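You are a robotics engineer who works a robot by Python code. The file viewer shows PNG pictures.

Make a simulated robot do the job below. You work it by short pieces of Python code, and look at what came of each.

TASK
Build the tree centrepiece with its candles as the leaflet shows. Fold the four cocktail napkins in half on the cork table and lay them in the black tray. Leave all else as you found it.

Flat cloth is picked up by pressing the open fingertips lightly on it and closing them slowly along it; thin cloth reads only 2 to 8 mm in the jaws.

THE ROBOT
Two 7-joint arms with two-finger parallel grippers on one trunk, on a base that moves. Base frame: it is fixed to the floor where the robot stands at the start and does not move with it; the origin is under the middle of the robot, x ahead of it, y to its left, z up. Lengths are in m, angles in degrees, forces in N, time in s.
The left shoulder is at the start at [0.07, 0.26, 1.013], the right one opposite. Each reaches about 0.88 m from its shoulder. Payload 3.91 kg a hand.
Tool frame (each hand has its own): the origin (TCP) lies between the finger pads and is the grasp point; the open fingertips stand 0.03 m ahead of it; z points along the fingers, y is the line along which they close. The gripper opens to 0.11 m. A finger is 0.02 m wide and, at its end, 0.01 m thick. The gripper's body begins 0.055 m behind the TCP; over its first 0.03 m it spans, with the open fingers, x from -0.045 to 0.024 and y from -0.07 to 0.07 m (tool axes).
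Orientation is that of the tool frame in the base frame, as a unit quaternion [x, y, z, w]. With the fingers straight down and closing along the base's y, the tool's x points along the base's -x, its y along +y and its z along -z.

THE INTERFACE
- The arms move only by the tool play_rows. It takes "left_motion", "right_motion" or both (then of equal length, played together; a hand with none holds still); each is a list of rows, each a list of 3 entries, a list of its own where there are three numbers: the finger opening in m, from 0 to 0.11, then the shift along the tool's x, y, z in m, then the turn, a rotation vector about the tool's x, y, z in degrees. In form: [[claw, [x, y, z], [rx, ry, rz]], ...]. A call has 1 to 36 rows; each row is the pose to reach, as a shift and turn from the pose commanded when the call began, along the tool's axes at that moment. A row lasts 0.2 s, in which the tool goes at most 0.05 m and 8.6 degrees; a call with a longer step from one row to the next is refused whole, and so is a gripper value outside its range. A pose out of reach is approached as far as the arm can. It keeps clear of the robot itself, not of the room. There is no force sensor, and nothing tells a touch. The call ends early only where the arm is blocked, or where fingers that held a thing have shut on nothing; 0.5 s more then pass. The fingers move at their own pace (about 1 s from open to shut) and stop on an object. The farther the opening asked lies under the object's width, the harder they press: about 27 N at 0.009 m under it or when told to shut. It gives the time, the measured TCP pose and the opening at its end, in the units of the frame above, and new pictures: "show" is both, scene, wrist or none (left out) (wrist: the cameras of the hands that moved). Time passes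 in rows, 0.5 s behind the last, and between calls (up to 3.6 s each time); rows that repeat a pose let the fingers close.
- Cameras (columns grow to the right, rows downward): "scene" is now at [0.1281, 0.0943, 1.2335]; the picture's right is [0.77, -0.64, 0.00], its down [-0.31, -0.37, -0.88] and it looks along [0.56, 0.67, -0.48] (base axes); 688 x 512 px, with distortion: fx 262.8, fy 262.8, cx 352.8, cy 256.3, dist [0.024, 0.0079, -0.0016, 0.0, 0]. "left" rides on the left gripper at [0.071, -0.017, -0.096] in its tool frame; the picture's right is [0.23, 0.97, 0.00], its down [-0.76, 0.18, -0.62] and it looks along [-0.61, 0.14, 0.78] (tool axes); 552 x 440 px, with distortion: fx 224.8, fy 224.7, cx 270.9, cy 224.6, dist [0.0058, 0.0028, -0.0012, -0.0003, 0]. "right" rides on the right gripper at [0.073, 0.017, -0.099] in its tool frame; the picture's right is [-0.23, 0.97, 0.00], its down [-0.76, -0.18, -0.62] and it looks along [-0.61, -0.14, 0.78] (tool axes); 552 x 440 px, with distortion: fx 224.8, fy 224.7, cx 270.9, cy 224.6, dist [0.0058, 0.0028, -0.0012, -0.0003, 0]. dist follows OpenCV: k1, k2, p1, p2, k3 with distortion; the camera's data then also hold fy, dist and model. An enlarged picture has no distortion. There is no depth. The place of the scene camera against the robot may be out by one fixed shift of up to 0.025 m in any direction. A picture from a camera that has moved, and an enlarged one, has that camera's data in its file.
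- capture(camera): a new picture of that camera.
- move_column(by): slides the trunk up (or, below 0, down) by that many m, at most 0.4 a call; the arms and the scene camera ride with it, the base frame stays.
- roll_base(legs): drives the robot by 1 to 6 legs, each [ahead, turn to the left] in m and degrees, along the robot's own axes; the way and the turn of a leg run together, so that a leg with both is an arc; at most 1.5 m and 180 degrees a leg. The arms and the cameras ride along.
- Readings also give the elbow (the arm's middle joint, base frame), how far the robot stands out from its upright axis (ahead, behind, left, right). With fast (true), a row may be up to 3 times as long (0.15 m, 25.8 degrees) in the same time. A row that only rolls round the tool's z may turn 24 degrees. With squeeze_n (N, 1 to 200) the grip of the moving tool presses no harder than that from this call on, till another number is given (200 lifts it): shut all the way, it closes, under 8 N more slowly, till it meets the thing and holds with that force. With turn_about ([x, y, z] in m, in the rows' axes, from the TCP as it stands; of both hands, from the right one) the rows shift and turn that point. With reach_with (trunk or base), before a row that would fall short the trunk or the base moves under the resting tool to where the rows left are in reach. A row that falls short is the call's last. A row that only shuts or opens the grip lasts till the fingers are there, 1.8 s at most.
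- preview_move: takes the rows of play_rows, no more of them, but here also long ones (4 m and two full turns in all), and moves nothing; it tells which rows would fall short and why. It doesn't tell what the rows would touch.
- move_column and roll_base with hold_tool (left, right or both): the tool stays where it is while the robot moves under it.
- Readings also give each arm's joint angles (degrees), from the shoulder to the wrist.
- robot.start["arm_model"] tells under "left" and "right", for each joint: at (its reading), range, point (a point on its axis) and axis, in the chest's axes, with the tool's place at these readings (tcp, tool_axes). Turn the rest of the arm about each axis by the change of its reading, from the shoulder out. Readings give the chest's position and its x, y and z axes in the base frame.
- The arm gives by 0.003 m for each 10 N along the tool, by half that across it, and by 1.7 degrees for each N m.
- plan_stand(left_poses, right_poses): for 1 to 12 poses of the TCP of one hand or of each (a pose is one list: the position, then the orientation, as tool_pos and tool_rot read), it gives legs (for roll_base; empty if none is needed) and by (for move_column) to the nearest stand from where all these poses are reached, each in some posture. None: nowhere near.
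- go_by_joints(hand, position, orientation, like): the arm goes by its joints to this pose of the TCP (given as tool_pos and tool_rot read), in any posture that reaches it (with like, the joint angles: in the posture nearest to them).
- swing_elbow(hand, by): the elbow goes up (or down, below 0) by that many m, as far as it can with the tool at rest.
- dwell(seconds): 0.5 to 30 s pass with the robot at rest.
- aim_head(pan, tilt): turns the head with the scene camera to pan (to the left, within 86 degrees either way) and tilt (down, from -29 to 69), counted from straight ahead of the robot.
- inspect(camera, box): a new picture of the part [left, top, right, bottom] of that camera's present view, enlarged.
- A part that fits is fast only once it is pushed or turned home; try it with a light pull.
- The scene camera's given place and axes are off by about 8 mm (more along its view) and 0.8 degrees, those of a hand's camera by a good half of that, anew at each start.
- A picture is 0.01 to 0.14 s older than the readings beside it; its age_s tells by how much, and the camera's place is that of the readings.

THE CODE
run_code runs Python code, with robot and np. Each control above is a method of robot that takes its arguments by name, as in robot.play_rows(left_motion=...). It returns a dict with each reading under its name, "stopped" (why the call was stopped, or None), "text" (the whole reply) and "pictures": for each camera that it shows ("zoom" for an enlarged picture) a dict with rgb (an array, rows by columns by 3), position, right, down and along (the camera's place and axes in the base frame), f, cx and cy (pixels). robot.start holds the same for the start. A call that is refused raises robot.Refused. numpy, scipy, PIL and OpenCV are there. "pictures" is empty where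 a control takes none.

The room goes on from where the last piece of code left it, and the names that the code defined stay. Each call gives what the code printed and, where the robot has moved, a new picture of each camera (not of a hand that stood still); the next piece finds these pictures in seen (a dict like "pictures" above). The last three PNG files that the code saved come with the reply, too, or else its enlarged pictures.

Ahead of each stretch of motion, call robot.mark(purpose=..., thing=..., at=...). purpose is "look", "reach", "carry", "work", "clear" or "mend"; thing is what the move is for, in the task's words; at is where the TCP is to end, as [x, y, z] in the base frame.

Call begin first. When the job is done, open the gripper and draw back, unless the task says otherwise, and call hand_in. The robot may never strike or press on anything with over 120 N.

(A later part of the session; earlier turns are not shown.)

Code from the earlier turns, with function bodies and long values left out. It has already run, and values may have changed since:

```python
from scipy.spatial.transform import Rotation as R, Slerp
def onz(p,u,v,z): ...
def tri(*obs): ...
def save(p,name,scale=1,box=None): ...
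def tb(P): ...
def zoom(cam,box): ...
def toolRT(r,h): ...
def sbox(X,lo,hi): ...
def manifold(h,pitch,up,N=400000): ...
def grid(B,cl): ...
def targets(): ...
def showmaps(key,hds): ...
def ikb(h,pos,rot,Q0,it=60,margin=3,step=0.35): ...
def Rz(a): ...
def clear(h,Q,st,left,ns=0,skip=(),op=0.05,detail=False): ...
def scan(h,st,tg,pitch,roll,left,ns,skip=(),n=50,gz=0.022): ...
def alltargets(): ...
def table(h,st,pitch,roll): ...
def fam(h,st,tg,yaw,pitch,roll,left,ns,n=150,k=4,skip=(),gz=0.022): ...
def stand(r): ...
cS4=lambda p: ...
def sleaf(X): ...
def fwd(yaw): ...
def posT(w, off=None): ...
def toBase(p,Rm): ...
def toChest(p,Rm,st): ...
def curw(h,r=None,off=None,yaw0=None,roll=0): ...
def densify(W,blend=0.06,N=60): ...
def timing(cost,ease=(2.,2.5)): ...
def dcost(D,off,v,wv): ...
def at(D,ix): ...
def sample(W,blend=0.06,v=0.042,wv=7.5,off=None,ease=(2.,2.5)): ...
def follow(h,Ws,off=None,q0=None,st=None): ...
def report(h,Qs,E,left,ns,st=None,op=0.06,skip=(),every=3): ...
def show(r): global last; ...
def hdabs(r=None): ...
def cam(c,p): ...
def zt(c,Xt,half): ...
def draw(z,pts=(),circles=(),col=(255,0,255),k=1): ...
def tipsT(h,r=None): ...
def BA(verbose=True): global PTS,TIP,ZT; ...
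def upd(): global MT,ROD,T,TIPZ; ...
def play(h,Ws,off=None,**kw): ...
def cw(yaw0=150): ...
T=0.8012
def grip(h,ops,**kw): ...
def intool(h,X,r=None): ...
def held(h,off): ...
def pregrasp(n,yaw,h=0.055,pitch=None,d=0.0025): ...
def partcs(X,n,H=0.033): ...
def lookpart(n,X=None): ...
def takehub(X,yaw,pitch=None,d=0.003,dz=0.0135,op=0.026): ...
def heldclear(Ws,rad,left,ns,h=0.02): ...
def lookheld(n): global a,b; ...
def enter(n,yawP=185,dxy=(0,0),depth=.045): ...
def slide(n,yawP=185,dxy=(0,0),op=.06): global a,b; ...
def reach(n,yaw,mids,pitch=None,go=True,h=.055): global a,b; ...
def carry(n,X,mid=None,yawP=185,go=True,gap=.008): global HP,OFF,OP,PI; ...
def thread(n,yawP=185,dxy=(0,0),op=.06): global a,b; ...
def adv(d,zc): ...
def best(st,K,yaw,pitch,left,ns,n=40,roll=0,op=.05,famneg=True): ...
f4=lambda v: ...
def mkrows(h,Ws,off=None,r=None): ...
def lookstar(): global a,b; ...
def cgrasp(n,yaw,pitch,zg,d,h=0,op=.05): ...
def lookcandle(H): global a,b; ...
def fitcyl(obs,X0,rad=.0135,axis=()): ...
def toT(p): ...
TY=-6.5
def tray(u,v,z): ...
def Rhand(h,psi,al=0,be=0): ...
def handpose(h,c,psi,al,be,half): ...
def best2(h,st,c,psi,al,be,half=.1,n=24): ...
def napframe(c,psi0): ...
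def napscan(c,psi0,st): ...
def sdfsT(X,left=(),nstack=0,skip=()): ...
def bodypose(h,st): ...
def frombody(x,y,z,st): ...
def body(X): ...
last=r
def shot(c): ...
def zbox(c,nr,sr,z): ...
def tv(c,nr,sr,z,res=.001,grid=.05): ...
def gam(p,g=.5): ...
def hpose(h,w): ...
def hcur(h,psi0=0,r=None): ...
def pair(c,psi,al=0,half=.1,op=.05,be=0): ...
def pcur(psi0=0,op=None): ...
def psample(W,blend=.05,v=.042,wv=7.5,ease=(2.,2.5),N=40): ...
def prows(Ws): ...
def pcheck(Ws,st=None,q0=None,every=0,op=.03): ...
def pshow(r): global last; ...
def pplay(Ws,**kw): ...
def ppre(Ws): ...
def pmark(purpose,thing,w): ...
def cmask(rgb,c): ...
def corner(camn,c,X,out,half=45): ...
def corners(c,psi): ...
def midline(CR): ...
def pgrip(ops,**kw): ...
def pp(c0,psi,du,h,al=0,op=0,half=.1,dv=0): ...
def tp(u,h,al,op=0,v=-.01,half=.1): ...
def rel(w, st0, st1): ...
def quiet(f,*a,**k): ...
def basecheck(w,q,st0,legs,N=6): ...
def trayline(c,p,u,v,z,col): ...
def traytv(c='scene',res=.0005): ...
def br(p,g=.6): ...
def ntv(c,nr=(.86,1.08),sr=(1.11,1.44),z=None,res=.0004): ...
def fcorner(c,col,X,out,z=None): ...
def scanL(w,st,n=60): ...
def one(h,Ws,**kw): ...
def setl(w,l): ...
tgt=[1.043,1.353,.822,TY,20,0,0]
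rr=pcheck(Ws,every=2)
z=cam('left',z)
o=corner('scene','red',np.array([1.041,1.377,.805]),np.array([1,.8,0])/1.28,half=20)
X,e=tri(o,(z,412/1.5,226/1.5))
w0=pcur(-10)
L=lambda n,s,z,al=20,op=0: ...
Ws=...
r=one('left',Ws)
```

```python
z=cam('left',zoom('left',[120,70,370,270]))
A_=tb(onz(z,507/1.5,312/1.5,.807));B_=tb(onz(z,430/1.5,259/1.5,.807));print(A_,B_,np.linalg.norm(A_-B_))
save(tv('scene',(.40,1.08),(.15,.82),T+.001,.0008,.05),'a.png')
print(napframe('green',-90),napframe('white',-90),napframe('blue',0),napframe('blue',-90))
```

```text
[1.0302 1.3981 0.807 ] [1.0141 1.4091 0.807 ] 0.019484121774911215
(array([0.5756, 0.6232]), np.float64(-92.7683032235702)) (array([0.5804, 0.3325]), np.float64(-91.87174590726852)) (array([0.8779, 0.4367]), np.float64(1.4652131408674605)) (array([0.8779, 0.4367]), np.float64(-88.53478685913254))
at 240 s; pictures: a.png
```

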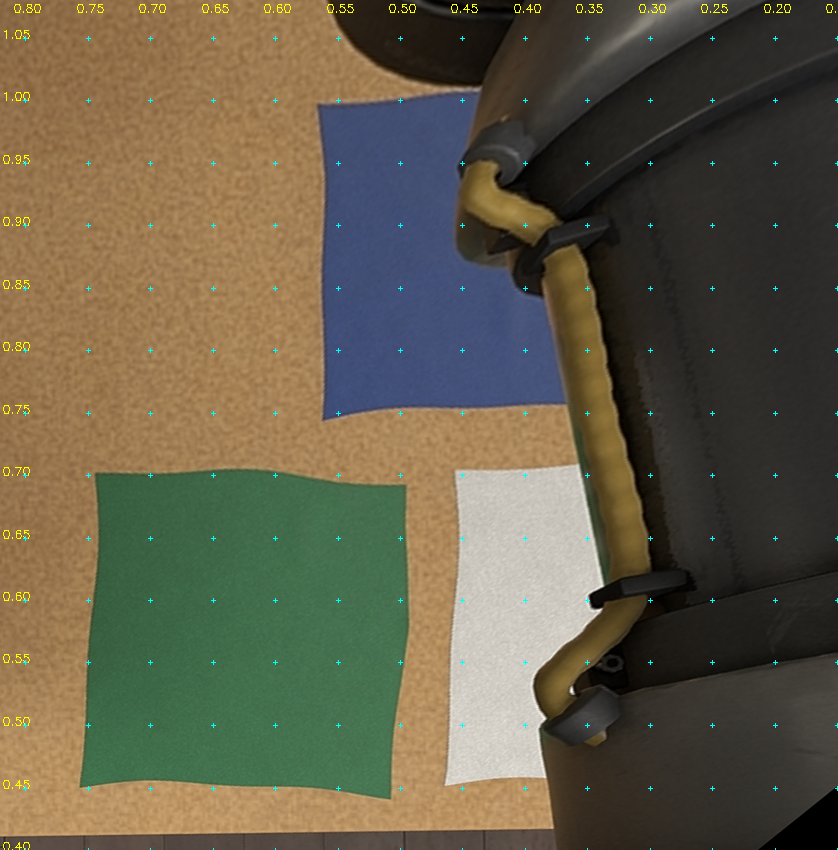

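```python
OP=.032;ZP=.7995
def foldpath(ctr,psi,d=-1,al=12):
    return [pp(ctr,psi,0,0),pp(ctr,psi,0,.128),pp(ctr,psi,d*.03,.106,al*.3),pp(ctr,psi,d*.08,.07,al*.6),pp(ctr,psi,d*.117,.038,al*.85),pp(ctr,psi,d*.142,.010,al)]
st0=stand(last);cg,pg=napframe('green',-90);w0=pcur(-10)
for hd in(-55,-62,-70):
    print('=====',hd);st1=np.r_[st0[:2],hd,st0[3]];hov=pp(cg,pg,0,.06,op=OP);wr=rel(hov,st1,st0)
    up=w0.copy();up[2]+=.05;up[0]-=.005;up[7:]=w0[7:]*.8+wr[7:]*.2
    Ws=psample([w0,up,wr],.04,v=.04);r=pcheck(Ws);basecheck(wr,r,st0,[[0,hd-st0[2]]])
    F=foldpath(cg,pg);r2=pcheck(psample([hov]+F+[pp(cg,pg,-.12,.17,15)],.02),st1,r,every=6);print(r['ok'],r2['ok'])
```

```text
===== -55
left 12 [  86.   -3. -122.   61.  -60.   12.   30.] [0.77 1.2  1.27] e0.000 arm 0.159 leaf tool 0.099 table self 0.23
rows 13 max err 0.0000 min arm 0.126 leaf min tool 0.039 tray @0 max dq 6.0
right 12 [  78.   14. -103.   97.  -75.  -13.  120.] [0.66 0.67 1.22] e0.000 arm 0.227 table tool 0.099 table self 0.26
rows 13 max err 0.0000 min arm 0.195 leaf min tool 0.099 table @12 max dq 3.0
arm to arm 0.059
base end [  0.293   1.065 -55.   ] arm 0.159 left leaf tool 0.099 right table
left 0 [  84.   -3. -123.   59.  -59.   11.   29.] [0.72 0.82 1.25] e0.000 arm 0.188 leaf tool 0.082 table self 0.22
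6 [  89.   13. -118.   93.  -57.   -7.   41.] [0.81 0.89 1.28] e0.000 arm 0.188 leaf tool 0.110 table self 0.27
12 [  97.   25. -116.  117.  -58.  -15.   51.] [0.86 0.94 1.34] e0.000 arm 0.188 leaf tool 0.188 table self 0.28
13 [  99.   25. -115.  118.  -58.  -14.   52.] [0.86 0.94 1.35] e0.000 arm 0.188 leaf tool 0.201 table self 0.28
rows 14 max err 0.0000 min arm 0.178 table min tool 0.050 table @1 max dq 11.0
right 0 [  76.   14. -104.   95.  -74.  -15.  118.] [0.28 0.53 1.21] e0.000 arm 0.210 table tool 0.082 table self 0.26
6 [  80.    3. -107.  108.  -82.  -19.  144.] [0.34 0.56 1.23] e0.000 arm 0.239 table tool 0.110 table self 0.18
12 [  96.  -12. -111.  120.  -82.   -8.  169.] [0.42 0.62 1.34] e0.000 arm 0.316 table tool 0.188 table self 0.12
13 [  99.  -12. -110.  121.  -82.   -6.  169.] [0.41 0.62 1.35] e0.000 arm 0.329 table tool 0.201 table self 0.11
rows 14 max err 0.0000 min arm 0.178 table min tool 0.050 table @1 max dq 8.0
arm to arm 0.059
True True
===== -62
left 10 [  87.    9. -120.   73.  -60.    6.   36.] [0.78 1.27 1.27] e0.000 arm 0.167 leaf tool 0.072 tray self 0.26
rows 11 max err 0.0000 min arm 0.127 leaf min tool 0.040 tray @0 max dq 7.0
right 10 [  78.    6. -103.   88.  -75.  -11.  114.] [0.68 0.73 1.22] e0.000 arm 0.224 leaf tool 0.099 table self 0.24
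rows 11 max err 0.0000 min arm 0.193 leaf min tool 0.099 table @10 max dq 2.0
arm to arm 0.068
base end [  0.293   1.065 -62.   ] arm 0.167 left leaf tool 0.072 left tray
left 0 [  85.    8. -121.   71.  -58.    6.   35.] [0.76 0.81 1.26] e0.000 arm 0.191 leaf tool 0.082 table self 0.26
6 [  89.   23. -119.  101.  -57.  -11.   45.] [0.83 0.87 1.28] e0.000 arm 0.191 leaf tool 0.110 table self 0.30
12 [  98.   33. -117.  124.  -59.  -19.   55.] [0.87 0.92 1.34] e0.000 arm 0.191 leaf tool 0.188 table self 0.28
13 [ 100.   33. -117.  125.  -60.  -17.   56.] [0.87 0.92 1.35] e0.000 arm 0.191 leaf tool 0.201 table self 0.28
rows 14 max err 0.0000 min arm 0.178 table min tool 0.050 table @1 max dq 10.0
right 0 [  77.    5. -104.   86.  -74.  -12.  112.] [0.27 0.55 1.21] e0.000 arm 0.210 table tool 0.082 table self 0.24
6 [  79.   -4. -106.  100.  -82.  -18.  136.] [0.32 0.58 1.23] e0.000 arm 0.239 table tool 0.110 table self 0.18
12 [  96.  -17. -110.  113.  -82.   -8.  160.] [0.38 0.63 1.33] e0.000 arm 0.316 table tool 0.188 table self 0.12
13 [  98.  -17. -108.  114.  -82.   -6.  161.] [0.38 0.63 1.35] e0.000 arm 0.329 table tool 0.201 table self 0.11
rows 14 max err 0.0000 min arm 0.178 table min tool 0.050 table @1 max dq 7.0
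arm to arm 0.068
True True
===== -70
left 8 [  88.   21. -120.   84.  -59.    1.   41.] [0.78 1.35 1.28] e0.000 arm 0.171 leaf tool 0.072 tray self 0.29
rows 9 max err 0.0000 min arm 0.127 leaf min tool 0.040 tray @0 max dq 7.0
right 8 [  78.   -5. -104.   78.  -75.   -9.  106.] [0.69 0.79 1.22] e0.000 arm 0.173 leaf tool 0.099 table self 0.21
rows 9 max err 0.0000 min arm 0.173 leaf min tool 0.099 table @8 max dq 2.0
arm to arm 0.076
base end [  0.293   1.065 -70.   ] arm 0.171 left leaf tool 0.072 left tray
left 0 [  86.   20. -121.   82.  -58.    0.   40.] [0.79 0.78 1.27] e0.000 arm 0.201 leaf tool 0.082 table self 0.29
6 [  89.   34. -120.  109.  -57.  -15.   49.] [0.85 0.84 1.29] e0.000 arm 0.201 leaf tool 0.110 table self 0.31
12 [  99.   43. -120.  131.  -60.  -23.   60.] [0.89 0.89 1.34] e0.000 arm 0.201 leaf tool 0.188 table self 0.28
13 [ 101.   43. -119.  132.  -61.  -21.   61.] [0.89 0.9  1.35] e0.000 arm 0.201 leaf tool 0.201 table self 0.28
rows 14 max err 0.0000 min arm 0.178 table min tool 0.050 table @1 max dq 9.0
right 0 [  77.   -5. -105.   76.  -73.   -9.  104.] [0.26 0.59 1.21] e0.000 arm 0.210 table tool 0.082 table self 0.21
6 [  78.  -11. -105.   91.  -82.  -17.  127.] [0.29 0.61 1.22] e0.000 arm 0.239 table tool 0.110 table self 0.18
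12 [  95.  -21. -107.  106.  -82.   -8.  150.] [0.34 0.64 1.33] e0.007 arm 0.317 table tool 0.189 table self 0.12
13 [  97.  -21. -106.  107.  -82.   -7.  151.] [0.34 0.65 1.34] e0.006 arm 0.330 table tool 0.202 table self 0.12
rows 14 max err 0.0080 min arm 0.178 table min tool 0.050 table @1 max dq 7.0
arm to arm 0.075
True False
at 240 s; pictures: none, as the robot has not moved
```

```python
hd=-58;st1=np.r_[st0[:2],hd,st0[3]];hov=pp(cg,pg,0,.06,op=OP);wr=rel(hov,st1,st0)
up=w0.copy();up[2]+=.055;up[0]-=.005;up[7:]=w0[7:]*.8+wr[7:]*.2
Ws=psample([w0,up,wr],.04,v=.04);rr=pcheck(Ws)
if rr['ok'] and ppre(Ws):
    pmark('reach','green cocktail napkin',pp(cg,pg,0,0));r=pplay(Ws)
    if not r['stopped']:
        r=robot.roll_base(legs=[[0,hd-stand(last)[2]]]);pshow(r)
        CR=corners('green',pg);print(midline(CR));save(shot('left'),'b.png');save(shot('right'),'c.png')
```

```text
left 11 [  87.    2. -121.   66.  -60.    9.   33.] [0.78 1.23 1.27] e0.000 arm 0.163 leaf tool 0.083 tray self 0.24
rows 12 max err 0.0000 min arm 0.127 leaf min tool 0.040 tray @0 max dq 6.0
right 11 [  78.   11. -103.   93.  -75.  -13.  117.] [0.67 0.69 1.22] e0.000 arm 0.227 table tool 0.099 table self 0.26
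rows 12 max err 0.0000 min arm 0.194 leaf min tool 0.099 table @11 max dq 3.0
arm to arm 0.063
every row is in reach
t 243.1 stopped None stand [ 0.294   1.0637 -9.9929  1.3067]
left [  0.8799   1.0498   0.8571 -44.7754  -0.3879  -0.2444   0.0318] q [86.2, 1.9, -121.4, 65.7, -59.9, 8.9, 32.4] elbow [0.777 1.23  1.266]
right [  0.7404   0.9073   0.8614 -44.363    0.0968  -0.0614   0.0338] q [82.2, 9.2, -110.3, 94.5, -69.3, -9.4, 119.5] elbow [0.679 0.701 1.245]
t 245.8 stopped None stand [  0.2947   1.0649 -57.9484   1.3067]
left [  0.6762   0.6204   0.8568 -92.7614  -0.3401  -0.0491   0.0318] q [86.2, 2.0, -121.3, 65.8, -59.8, 8.8, 32.4] elbow [0.741 0.817 1.265]
right [  0.4772   0.6284   0.8609 -92.8751   0.0325   0.2268   0.0338] q [82.0, 9.4, -110.1, 94.6, -69.0, -9.6, 119.7] elbow [0.28  0.534 1.244]
left [[0.7066, 0.7417], [0.6974, 0.494]] len 0.2479 was 0.2492 -> z 0.8012 mid [0.702  0.6178]
right [[0.4557, 0.7523], [0.4462, 0.505]] len 0.2475 was 0.2488 -> z 0.8012 mid [0.4509 0.6287]
(array([0.5765, 0.6233]), np.float64(-92.46858013002418))
at 246 s; pictures: scene, right, left, a.png, b.png, c.png
```

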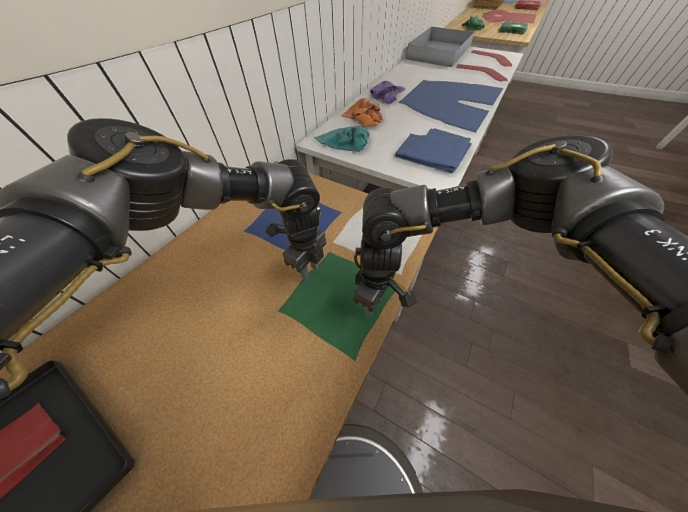

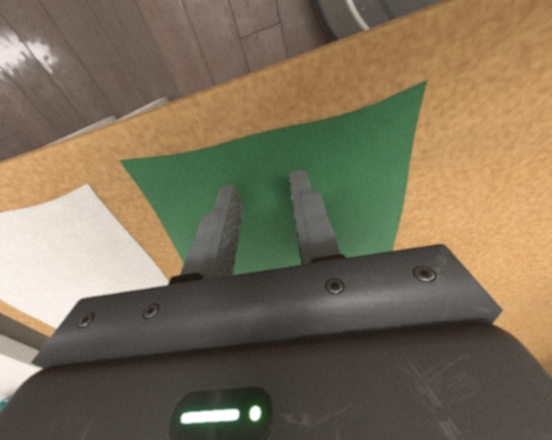

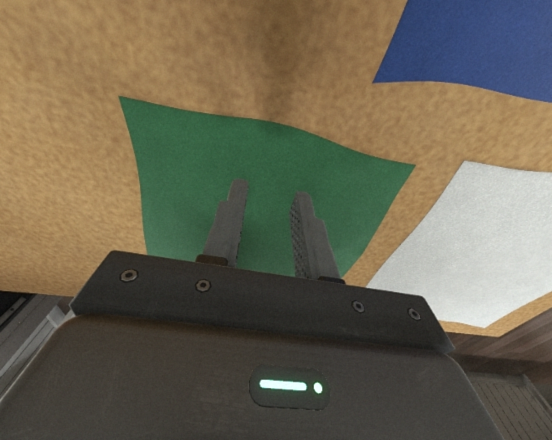

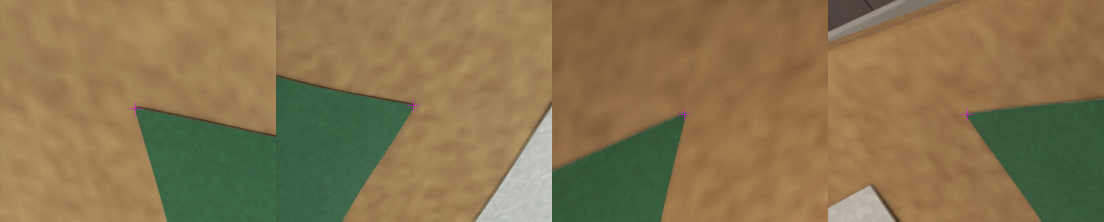

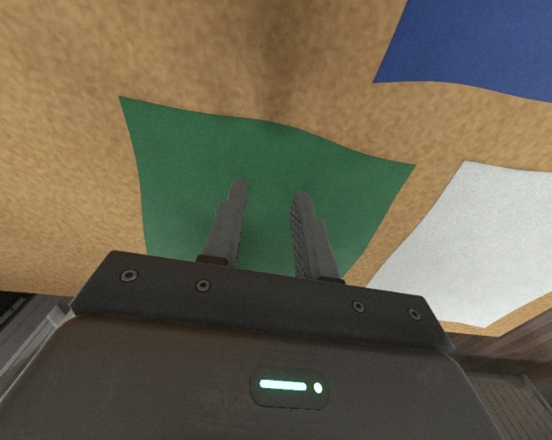

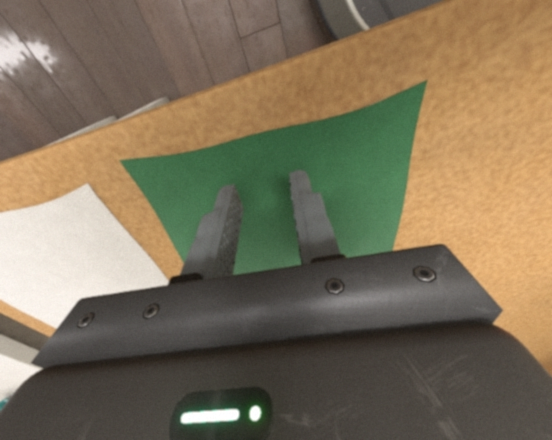

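```python
def pinch(name,ctr,psi):
    Ws=[pair([*ctr,z],psi,op=OP) for z in(.845,.826,.812,.804,.801,ZP)]
    rr,t=quiet(pcheck,Ws)
    if not(rr['ok'] and ppre(Ws)):print(t);return
    pmark('reach',name,Ws[-1]);r=pplay(Ws)
    if r['stopped']:return
    pmark('work',name,Ws[-1]);r=pgrip([.025,.018,.011,0.0])
    save(br(zoom('left',[215,130,335,226]),.8),'a.png',1.5);save(br(zoom('right',[200,120,320,216]),.8),'b.png',1.5)
    save(tv('scene',(ctr[0]-.16,ctr[0]+.16),(ctr[1]-.16,ctr[1]+.16),T+.001,.0005,.02),'c.png')
ctr,psi=midline(CR);pinch('green cocktail napkin',ctr,psi)
```

```text
every row is in reach
t 247.4 stopped None stand [  0.2934   1.0652 -57.9278   1.3068]
left [  0.6762   0.6187   0.8015 -92.1784   0.0678  -0.4533   0.0318] q [79.6, -0.7, -123.8, 56.6, -56.0, 8.3, 28.8] elbow [0.721 0.815 1.222]
right [  0.4763   0.6278   0.8014 -92.2916   0.0337   0.2267   0.0312] q [75.6, 8.1, -112.8, 86.5, -64.2, -12.8, 112.8] elbow [0.282 0.546 1.201]
t 254.8 stopped None stand [  0.2934   1.0654 -57.9278   1.3067]
left [  0.6758   0.6192   0.8015 -92.4051   0.067   -0.4536   0.    ] q [79.6, -0.7, -123.8, 56.9, -56.0, 8.0, 28.9] elbow [0.722 0.815 1.222]
right [  0.4765   0.6276   0.8014 -92.2915   0.1134  -0.0168   0.002 ] q [75.6, 7.9, -112.7, 86.3, -64.5, -12.7, 112.8] elbow [0.283 0.546 1.201]
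at 255 s; pictures: scene, right, left, a.png, b.png, c.png
```

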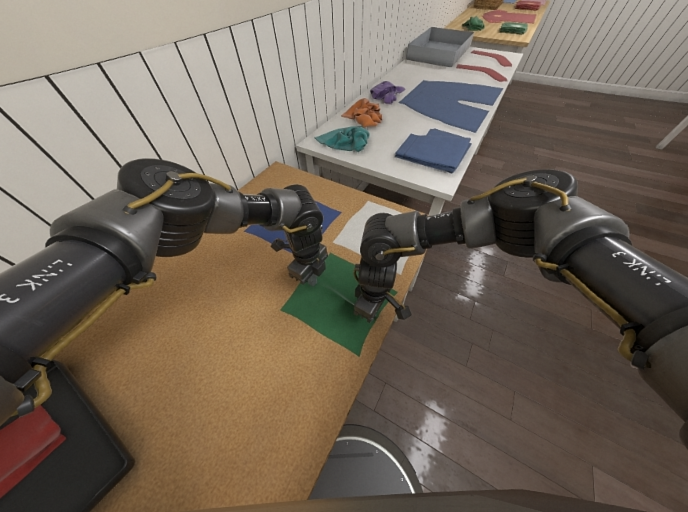

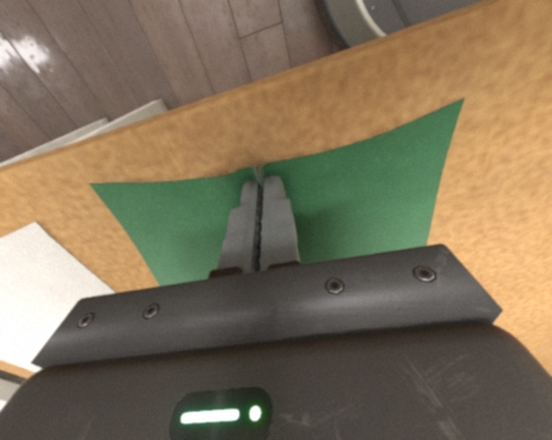

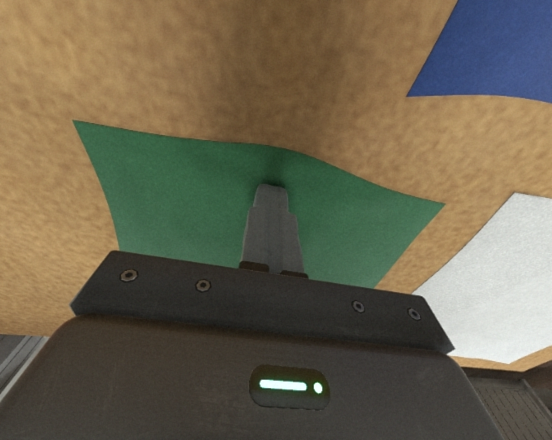

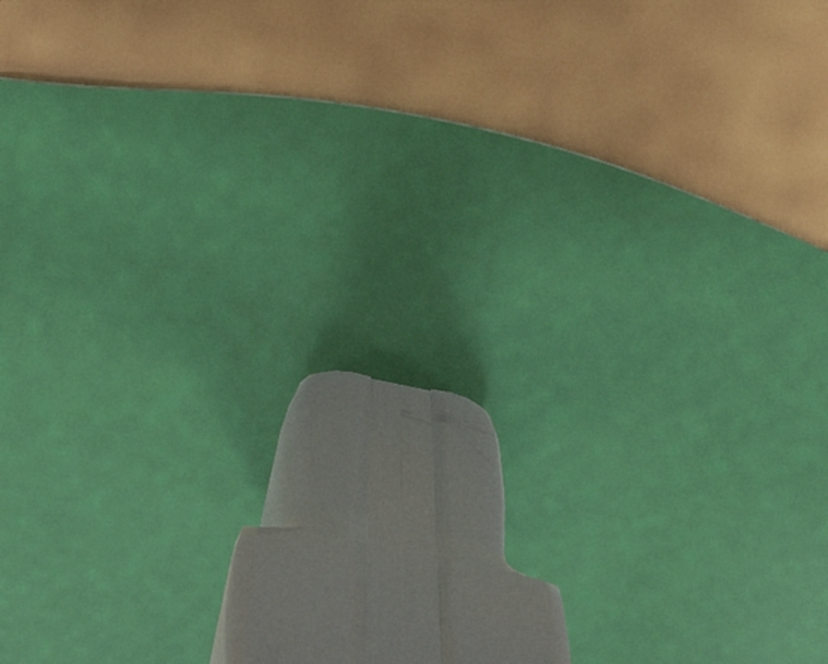

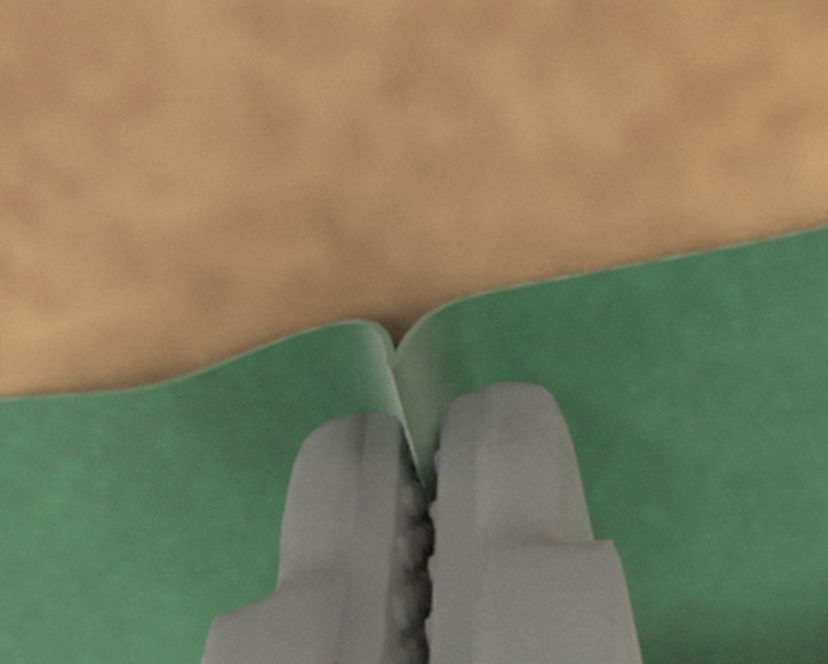

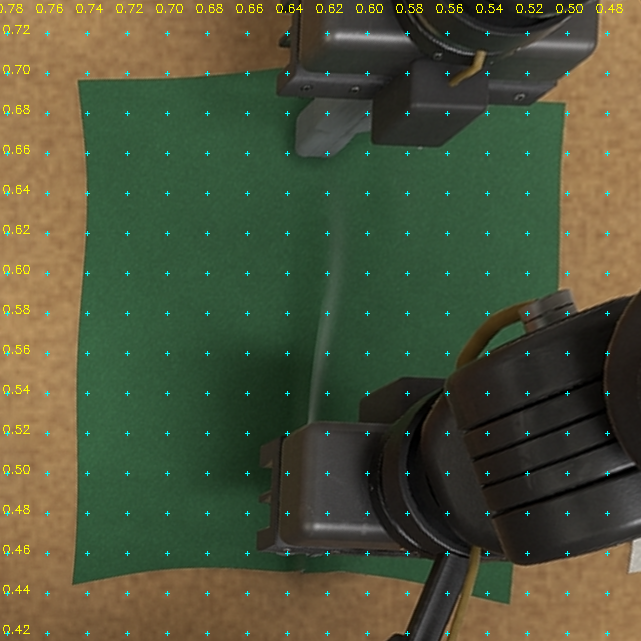

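```python
CR0=CR;CR1=corners('green',psi);w=pcur(psi)
for h,k in(('left',0),('right',7)):
    print(h,'before',((CR0[h]-w[k:k+3])@fwd(psi)).round(4),((CR0[h]-w[k:k+3])@fwd(psi+90)).round(4),'now',((CR1[h]-w[k:k+3])@fwd(psi)).round(4),((CR1[h]-w[k:k+3])@fwd(psi+90)).round(4))
save(br(zt('scene',(.66,.62,T),16),.6),'b.png',1.5);save(br(zoom('left',[245,165,300,209]),.6),'c.png',1.5)
```

```text
left [[0.7031, 0.7373], [0.6919, 0.4952]] len 0.2424 was 0.2492 -> z 0.7984 mid [0.6975 0.6163]
right [[0.4514, 0.7383], [0.4418, 0.5216]] len 0.2170 was 0.2488 -> z 0.7834 mid [0.4466 0.6299]
left before [-0.1237  0.1242] [0.0256 0.027 ] now [-0.1191  0.1232] [0.0222 0.0215]
right before [-0.1237  0.1238] [-0.0262 -0.025 ] now [-0.1095  0.1075] [-0.0299 -0.0301]
at 255 s; pictures: a.png, b.png, c.png
```

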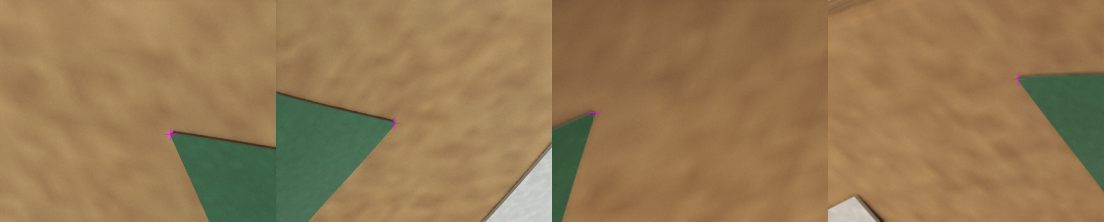

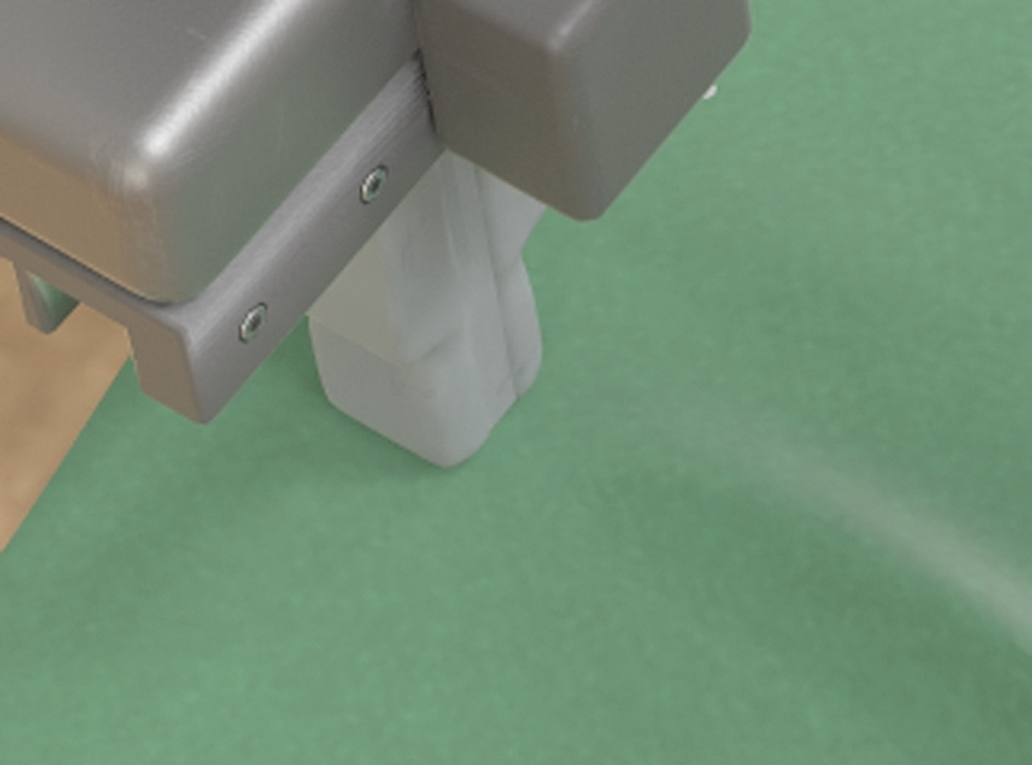

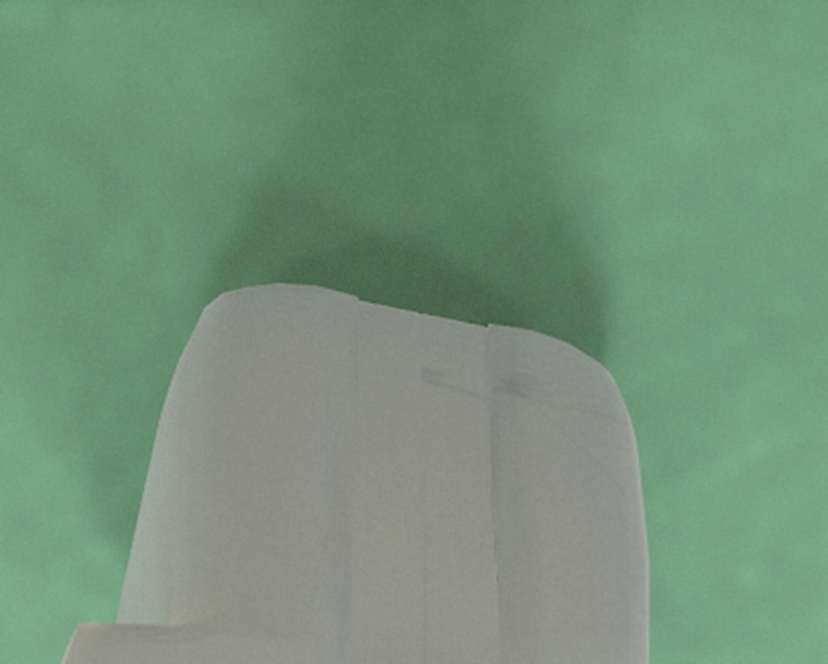

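```python
CMD=None
def prows(Ws):
    out={}
    for h,k in(('left',0),('right',7)):
        p0,R0_=toolRT(last,h) if CMD is None else toBase(*hpose(h,CMD[k:k+7]));rows=[]
        for w in Ws:
            p,Rm=toBase(*hpose(h,w[k:k+7]));rows.append([float(np.clip(w[k+6],0,.11)),(R0_.T@(p-p0)).tolist(),np.degrees(R.from_matrix(R0_.T@Rm).as_rotvec()).tolist()])
        out[h+'_motion']=rows
    return out
wP=pair([*ctr,ZP],psi,op=0);CMD=wP.copy()
def mod(w,dl=(0,0,0),dr=(0,0,0),ol=None,orr=None):
    w=w.copy()
    for k,d,o in((0,dl,ol),(7,dr,orr)):
        w[k:k+3]+=fwd(w[k+3])*d[0]+fwd(w[k+3]+90)*d[1]+[0,0,d[2]]
        if o is not None:w[k+6]=o
    return w
Ws=[mod(wP,(0,0,.007),(0,0,.004)),mod(wP,(.001,-.003,.013),(0,0,.009),.036),mod(wP,(.002,-.006,.015),(0,0,.012),.036),mod(wP,(.002,-.006,.015),(0,0,.012),.036)]
robot.mark(purpose='mend',thing='green cocktail napkin',at=toBase(*hpose('left',wP[:7]))[0].tolist())
r=pplay(Ws);CMD=None
CR1=corners('green',psi);w=pcur(psi)
for h,k in(('left',0),('right',7)):print(h,'now',((CR1[h]-w[k:k+3])@fwd(psi)).round(4),((CR1[h]-w[k:k+3])@fwd(psi+90)).round(4))
save(br(zoom('left',[205,110,345,222]),.7),'b.png',1.5);save(br(zt('scene',(.60,.62,T),45),.7),'c.png',1.5)
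```

```text
t 255.9 stopped None stand [  0.294    1.0641 -57.9278   1.3066]
left [  0.6701   0.6167   0.8145 -92.4051   0.067   -0.4536   0.036 ] q [81.1, -0.5, -122.6, 59.2, -57.4, 7.5, 30.2] elbow [0.724 0.813 1.231]
right [  0.4761   0.6267   0.8116 -92.4047  -0.0967   0.1301   0.002 ] q [76.6, 8.5, -111.9, 88.0, -65.6, -12.4, 113.9] elbow [0.281 0.543 1.208]
left [[0.7015, 0.7375], [0.6907, 0.495]] len 0.2427 was 0.2492 -> z 0.7982 mid [0.6961 0.6163]
right [[0.4506, 0.7372], [0.4416, 0.5223]] len 0.2151 was 0.2488 -> z 0.7805 mid [0.4461 0.6297]
left now [-0.1221  0.1206] [0.0261 0.0258]
right now [-0.1092  0.1058] [-0.0303 -0.0301]
at 256 s; pictures: scene, right, left, a.png, b.png, c.png
```

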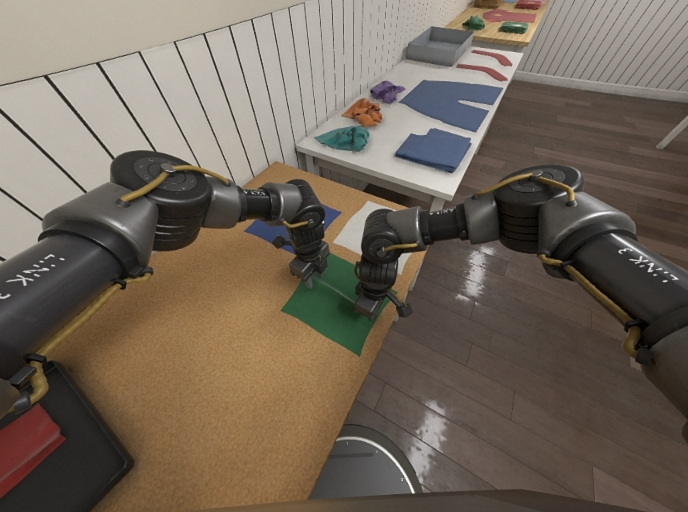

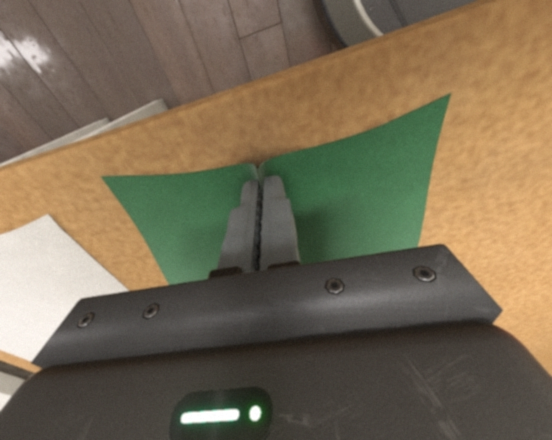

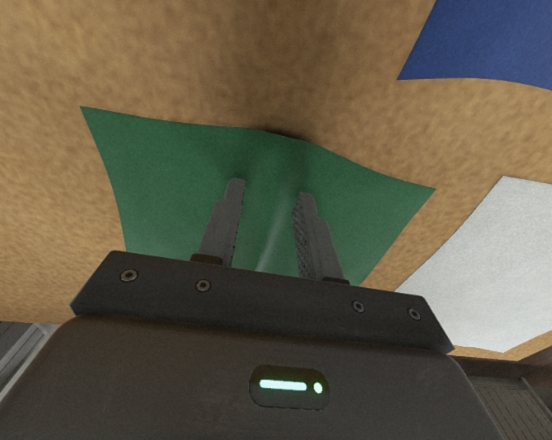

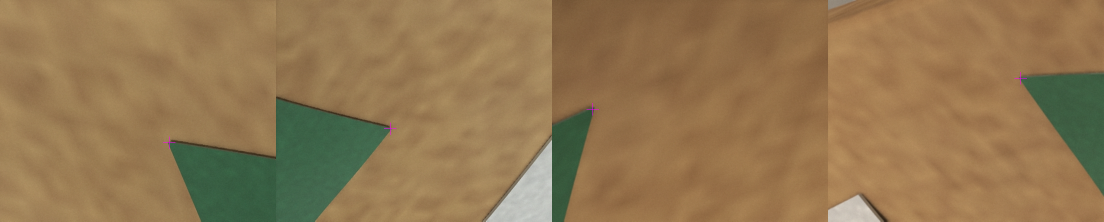

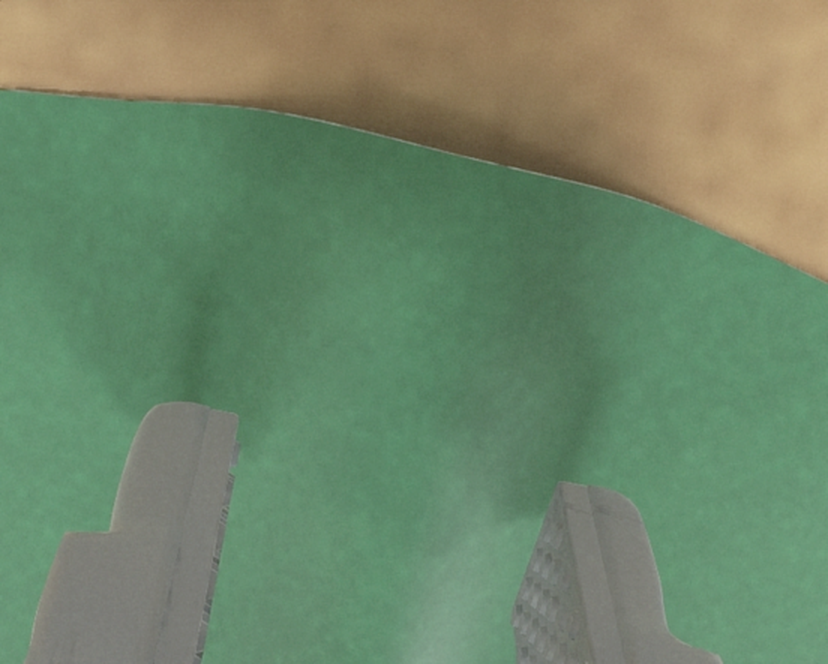

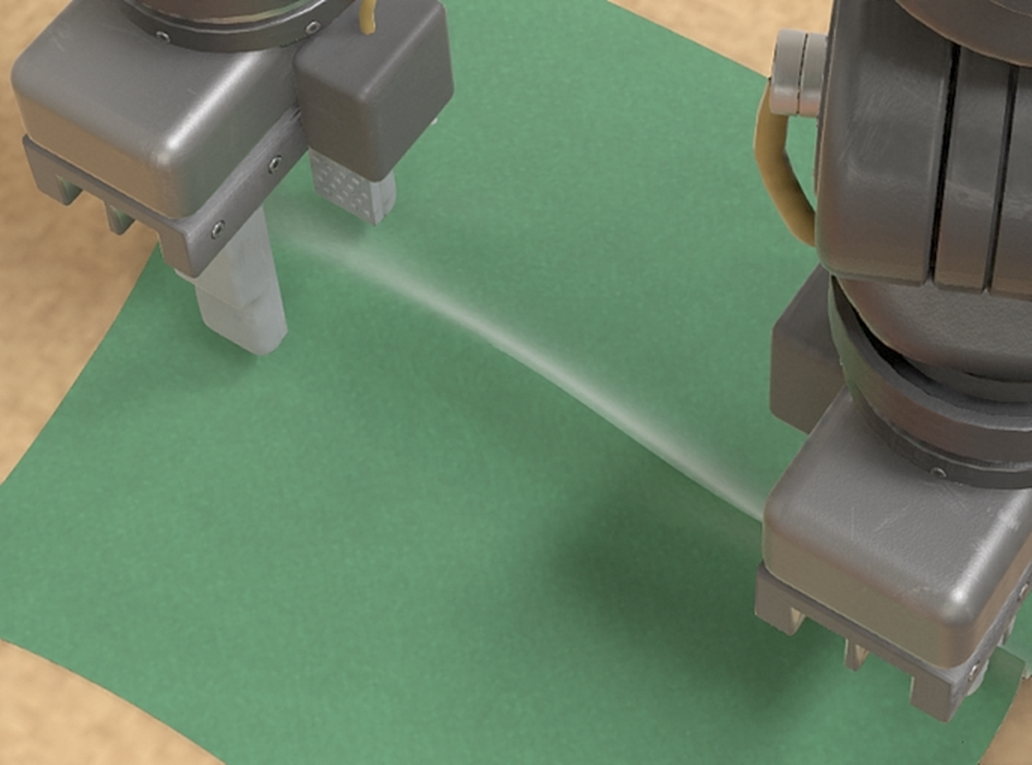

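```python
w=pcur(psi,0);wP=mod(w,(-.0007,0,0),ol=.036);wP[3:6]=psi,0,0
def zl(w,z):w=w.copy();w[2]=z;return w
Ws=[zl(wP,z) for z in(.808,.803,.801,ZP)]
r=one('left',Ws)
r=robot.play_rows(left_motion=[[o,[0,0,0],[0,0,0]] for o in(.028,.02,.012,0.)]);pshow(r)
CR1=corners('green',psi);w=pcur(psi)
for h,k in(('left',0),('right',7)):print(h,'now',((CR1[h]-w[k:k+3])@fwd(psi)).round(4),((CR1[h]-w[k:k+3])@fwd(psi+90)).round(4))
save(br(zoom('left',[205,110,345,222]),.7),'b.png',1.5);save(br(zt('scene',(.60,.62,T),45),.7),'c.png',1.5)
```

```text
t 256.8 stopped None stand [  0.2936   1.0651 -57.9278   1.3068]
left [  0.6698   0.6179   0.8015 -92.4051  -0.1469   0.2101   0.036 ] q [79.4, -1.0, -123.2, 56.4, -56.4, 8.4, 28.7] elbow [0.719 0.814 1.221]
right [  0.4761   0.6273   0.812  -92.4049   0.0167   0.1134   0.002 ] q [76.6, 8.4, -111.9, 87.9, -65.6, -12.5, 113.8] elbow [0.281 0.544 1.208]
t 259.7 stopped None stand [  0.2935   1.0647 -57.9323   1.3067]
left [  0.6699   0.6164   0.8015 -92.5178   0.1936   0.2601   0.002 ] q [79.4, -1.0, -123.1, 56.4, -56.2, 8.3, 28.5] elbow [0.72  0.815 1.22 ]
right [  0.4759   0.6271   0.8117 -92.4049   0.0167   0.1134   0.002 ] q [76.6, 8.4, -111.9, 87.9, -65.6, -12.5, 113.8] elbow [0.281 0.544 1.207]
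left [[0.7059, 0.7241], [0.6962, 0.5078]] len 0.2165 was 0.2492 -> z 0.7819 mid [0.701 0.616]
right [[0.4547, 0.7383], [0.4454, 0.5211]] len 0.2174 was 0.2488 -> z 0.7822 mid [0.4501 0.6297]
left now [-0.1092  0.1073] [0.0313 0.031 ]
right now [-0.1102  0.1072] [-0.0259 -0.0259]
at 260 s; pictures: scene, left, a.png, b.png, c.png
```

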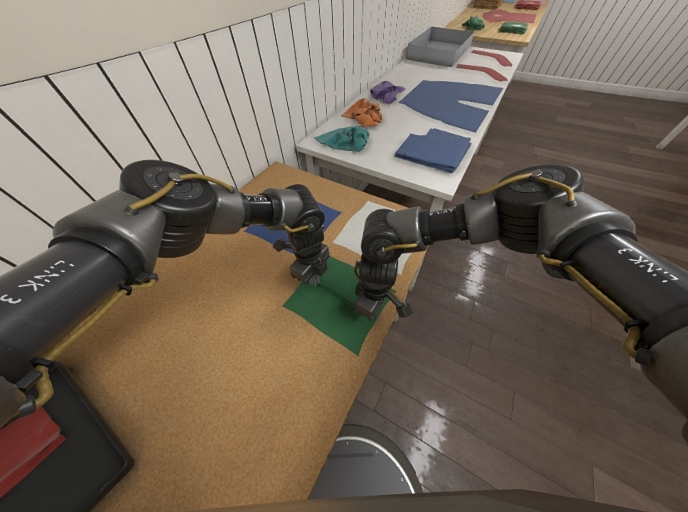

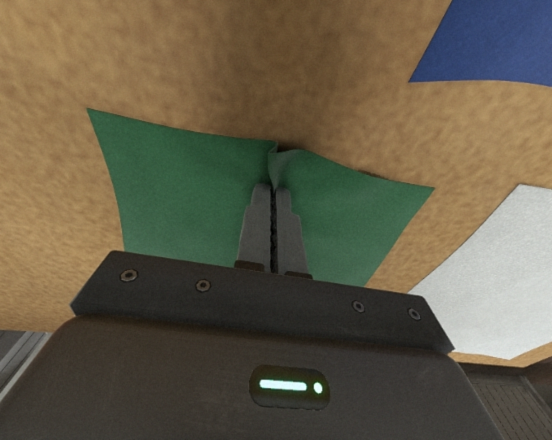

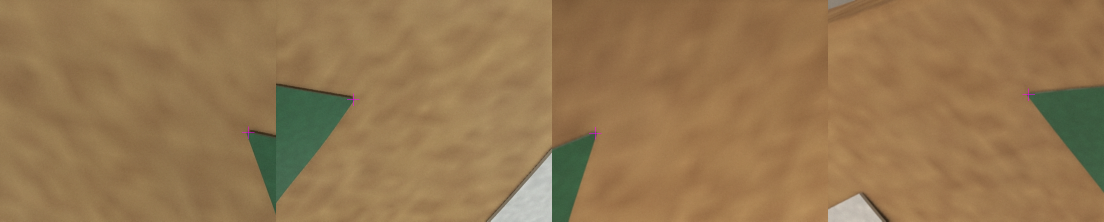

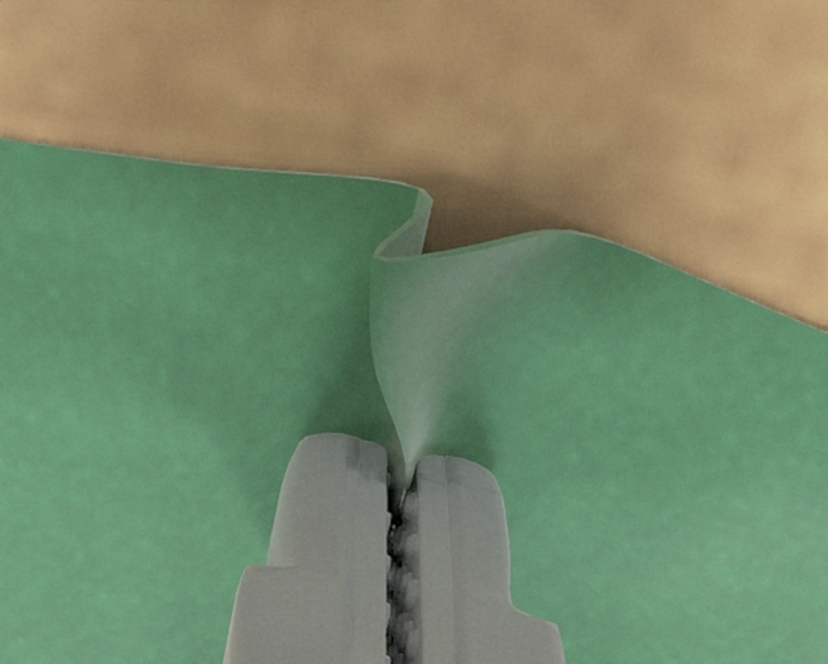

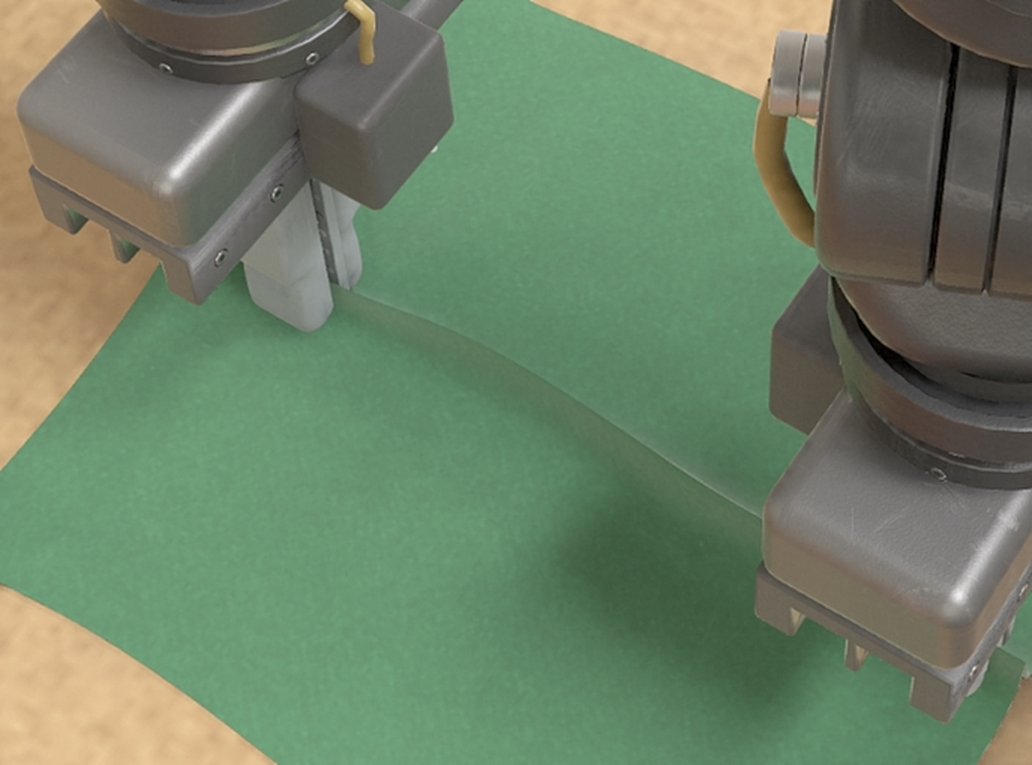

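```python
def held():
    w=pcur(psi,0);d=w[:2]-w[7:9];return (w[:2]+w[7:9])/2,np.degrees(np.arctan2(d[1],d[0]))-90,np.linalg.norm(d)/2
def foldpath(ctr,psi,half,d=-1,al=12,L=.109):
    f=lambda du,h,a=0:pp(ctr,psi,d*du,h,a,0,half)
    return [f(0,L+.026),f(.028,L+.002,al*.3),f(.08,L-.036,al*.6),f(.12,.04,al*.85),f(.15,.011,al)]
ctr,psi,HALF=held();print(ctr,psi,HALF)
w0=pcur(psi,0);F=foldpath(ctr,psi,HALF)
Ws=psample([w0,F[0]],v=.03)+psample(F,.02,v=.024)
rr=pcheck(Ws);CMD=w0.copy();CMD[2]=ZP
if rr['ok'] and ppre(Ws):
    pmark('work','green cocktail napkin',Ws[-1]);r=pplay(Ws)
CMD=None
save(tv('scene',(.41,.75),(.56,.84),T+.002,.0005,.02),'a.png');save(br(zoom('left',[230,100,450,276]),.7),'b.png',1.5);save(br(zoom('right',[90,100,310,276]),.7),'c.png',1.5)
```

```text
[0.5729 0.6217] -93.16908024578743 0.09714797833519496
left 16 [  79.   27. -121.  107.  -48.  -27.   38.] [0.86 0.93 1.23] e0.000 arm 0.173 table tool 0.044 table self 0.26
rows 17 max err 0.0000 min arm 0.173 table min tool 0.044 table @16 max dq 6.0
right 16 [  73.  -14. -118.   99.  -81.  -26.  153.] [0.39 0.64 1.19] e0.000 arm 0.173 table tool 0.044 table self 0.10
rows 17 max err 0.0000 min arm 0.173 table min tool 0.044 table @16 max dq 4.0
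arm to arm 0.060
every row is in reach
t 263.6 stopped None stand [  0.2944   1.0648 -57.9278   1.3059]
left [  0.6782   0.7677   0.8132 -92.8666  11.6531   0.3983   0.002 ] q [80.5, 26.3, -122.5, 107.6, -47.1, -26.1, 39.5] elbow [0.856 0.929 1.231]
right [  0.4849   0.7775   0.8125 -93.2459  11.8196  -0.0335   0.002 ] q [77.3, -16.6, -123.2, 99.8, -73.8, -22.2, 155.0] elbow [0.406 0.648 1.211]
at 264 s; pictures: scene, right, left, a.png, b.png, c.png
```

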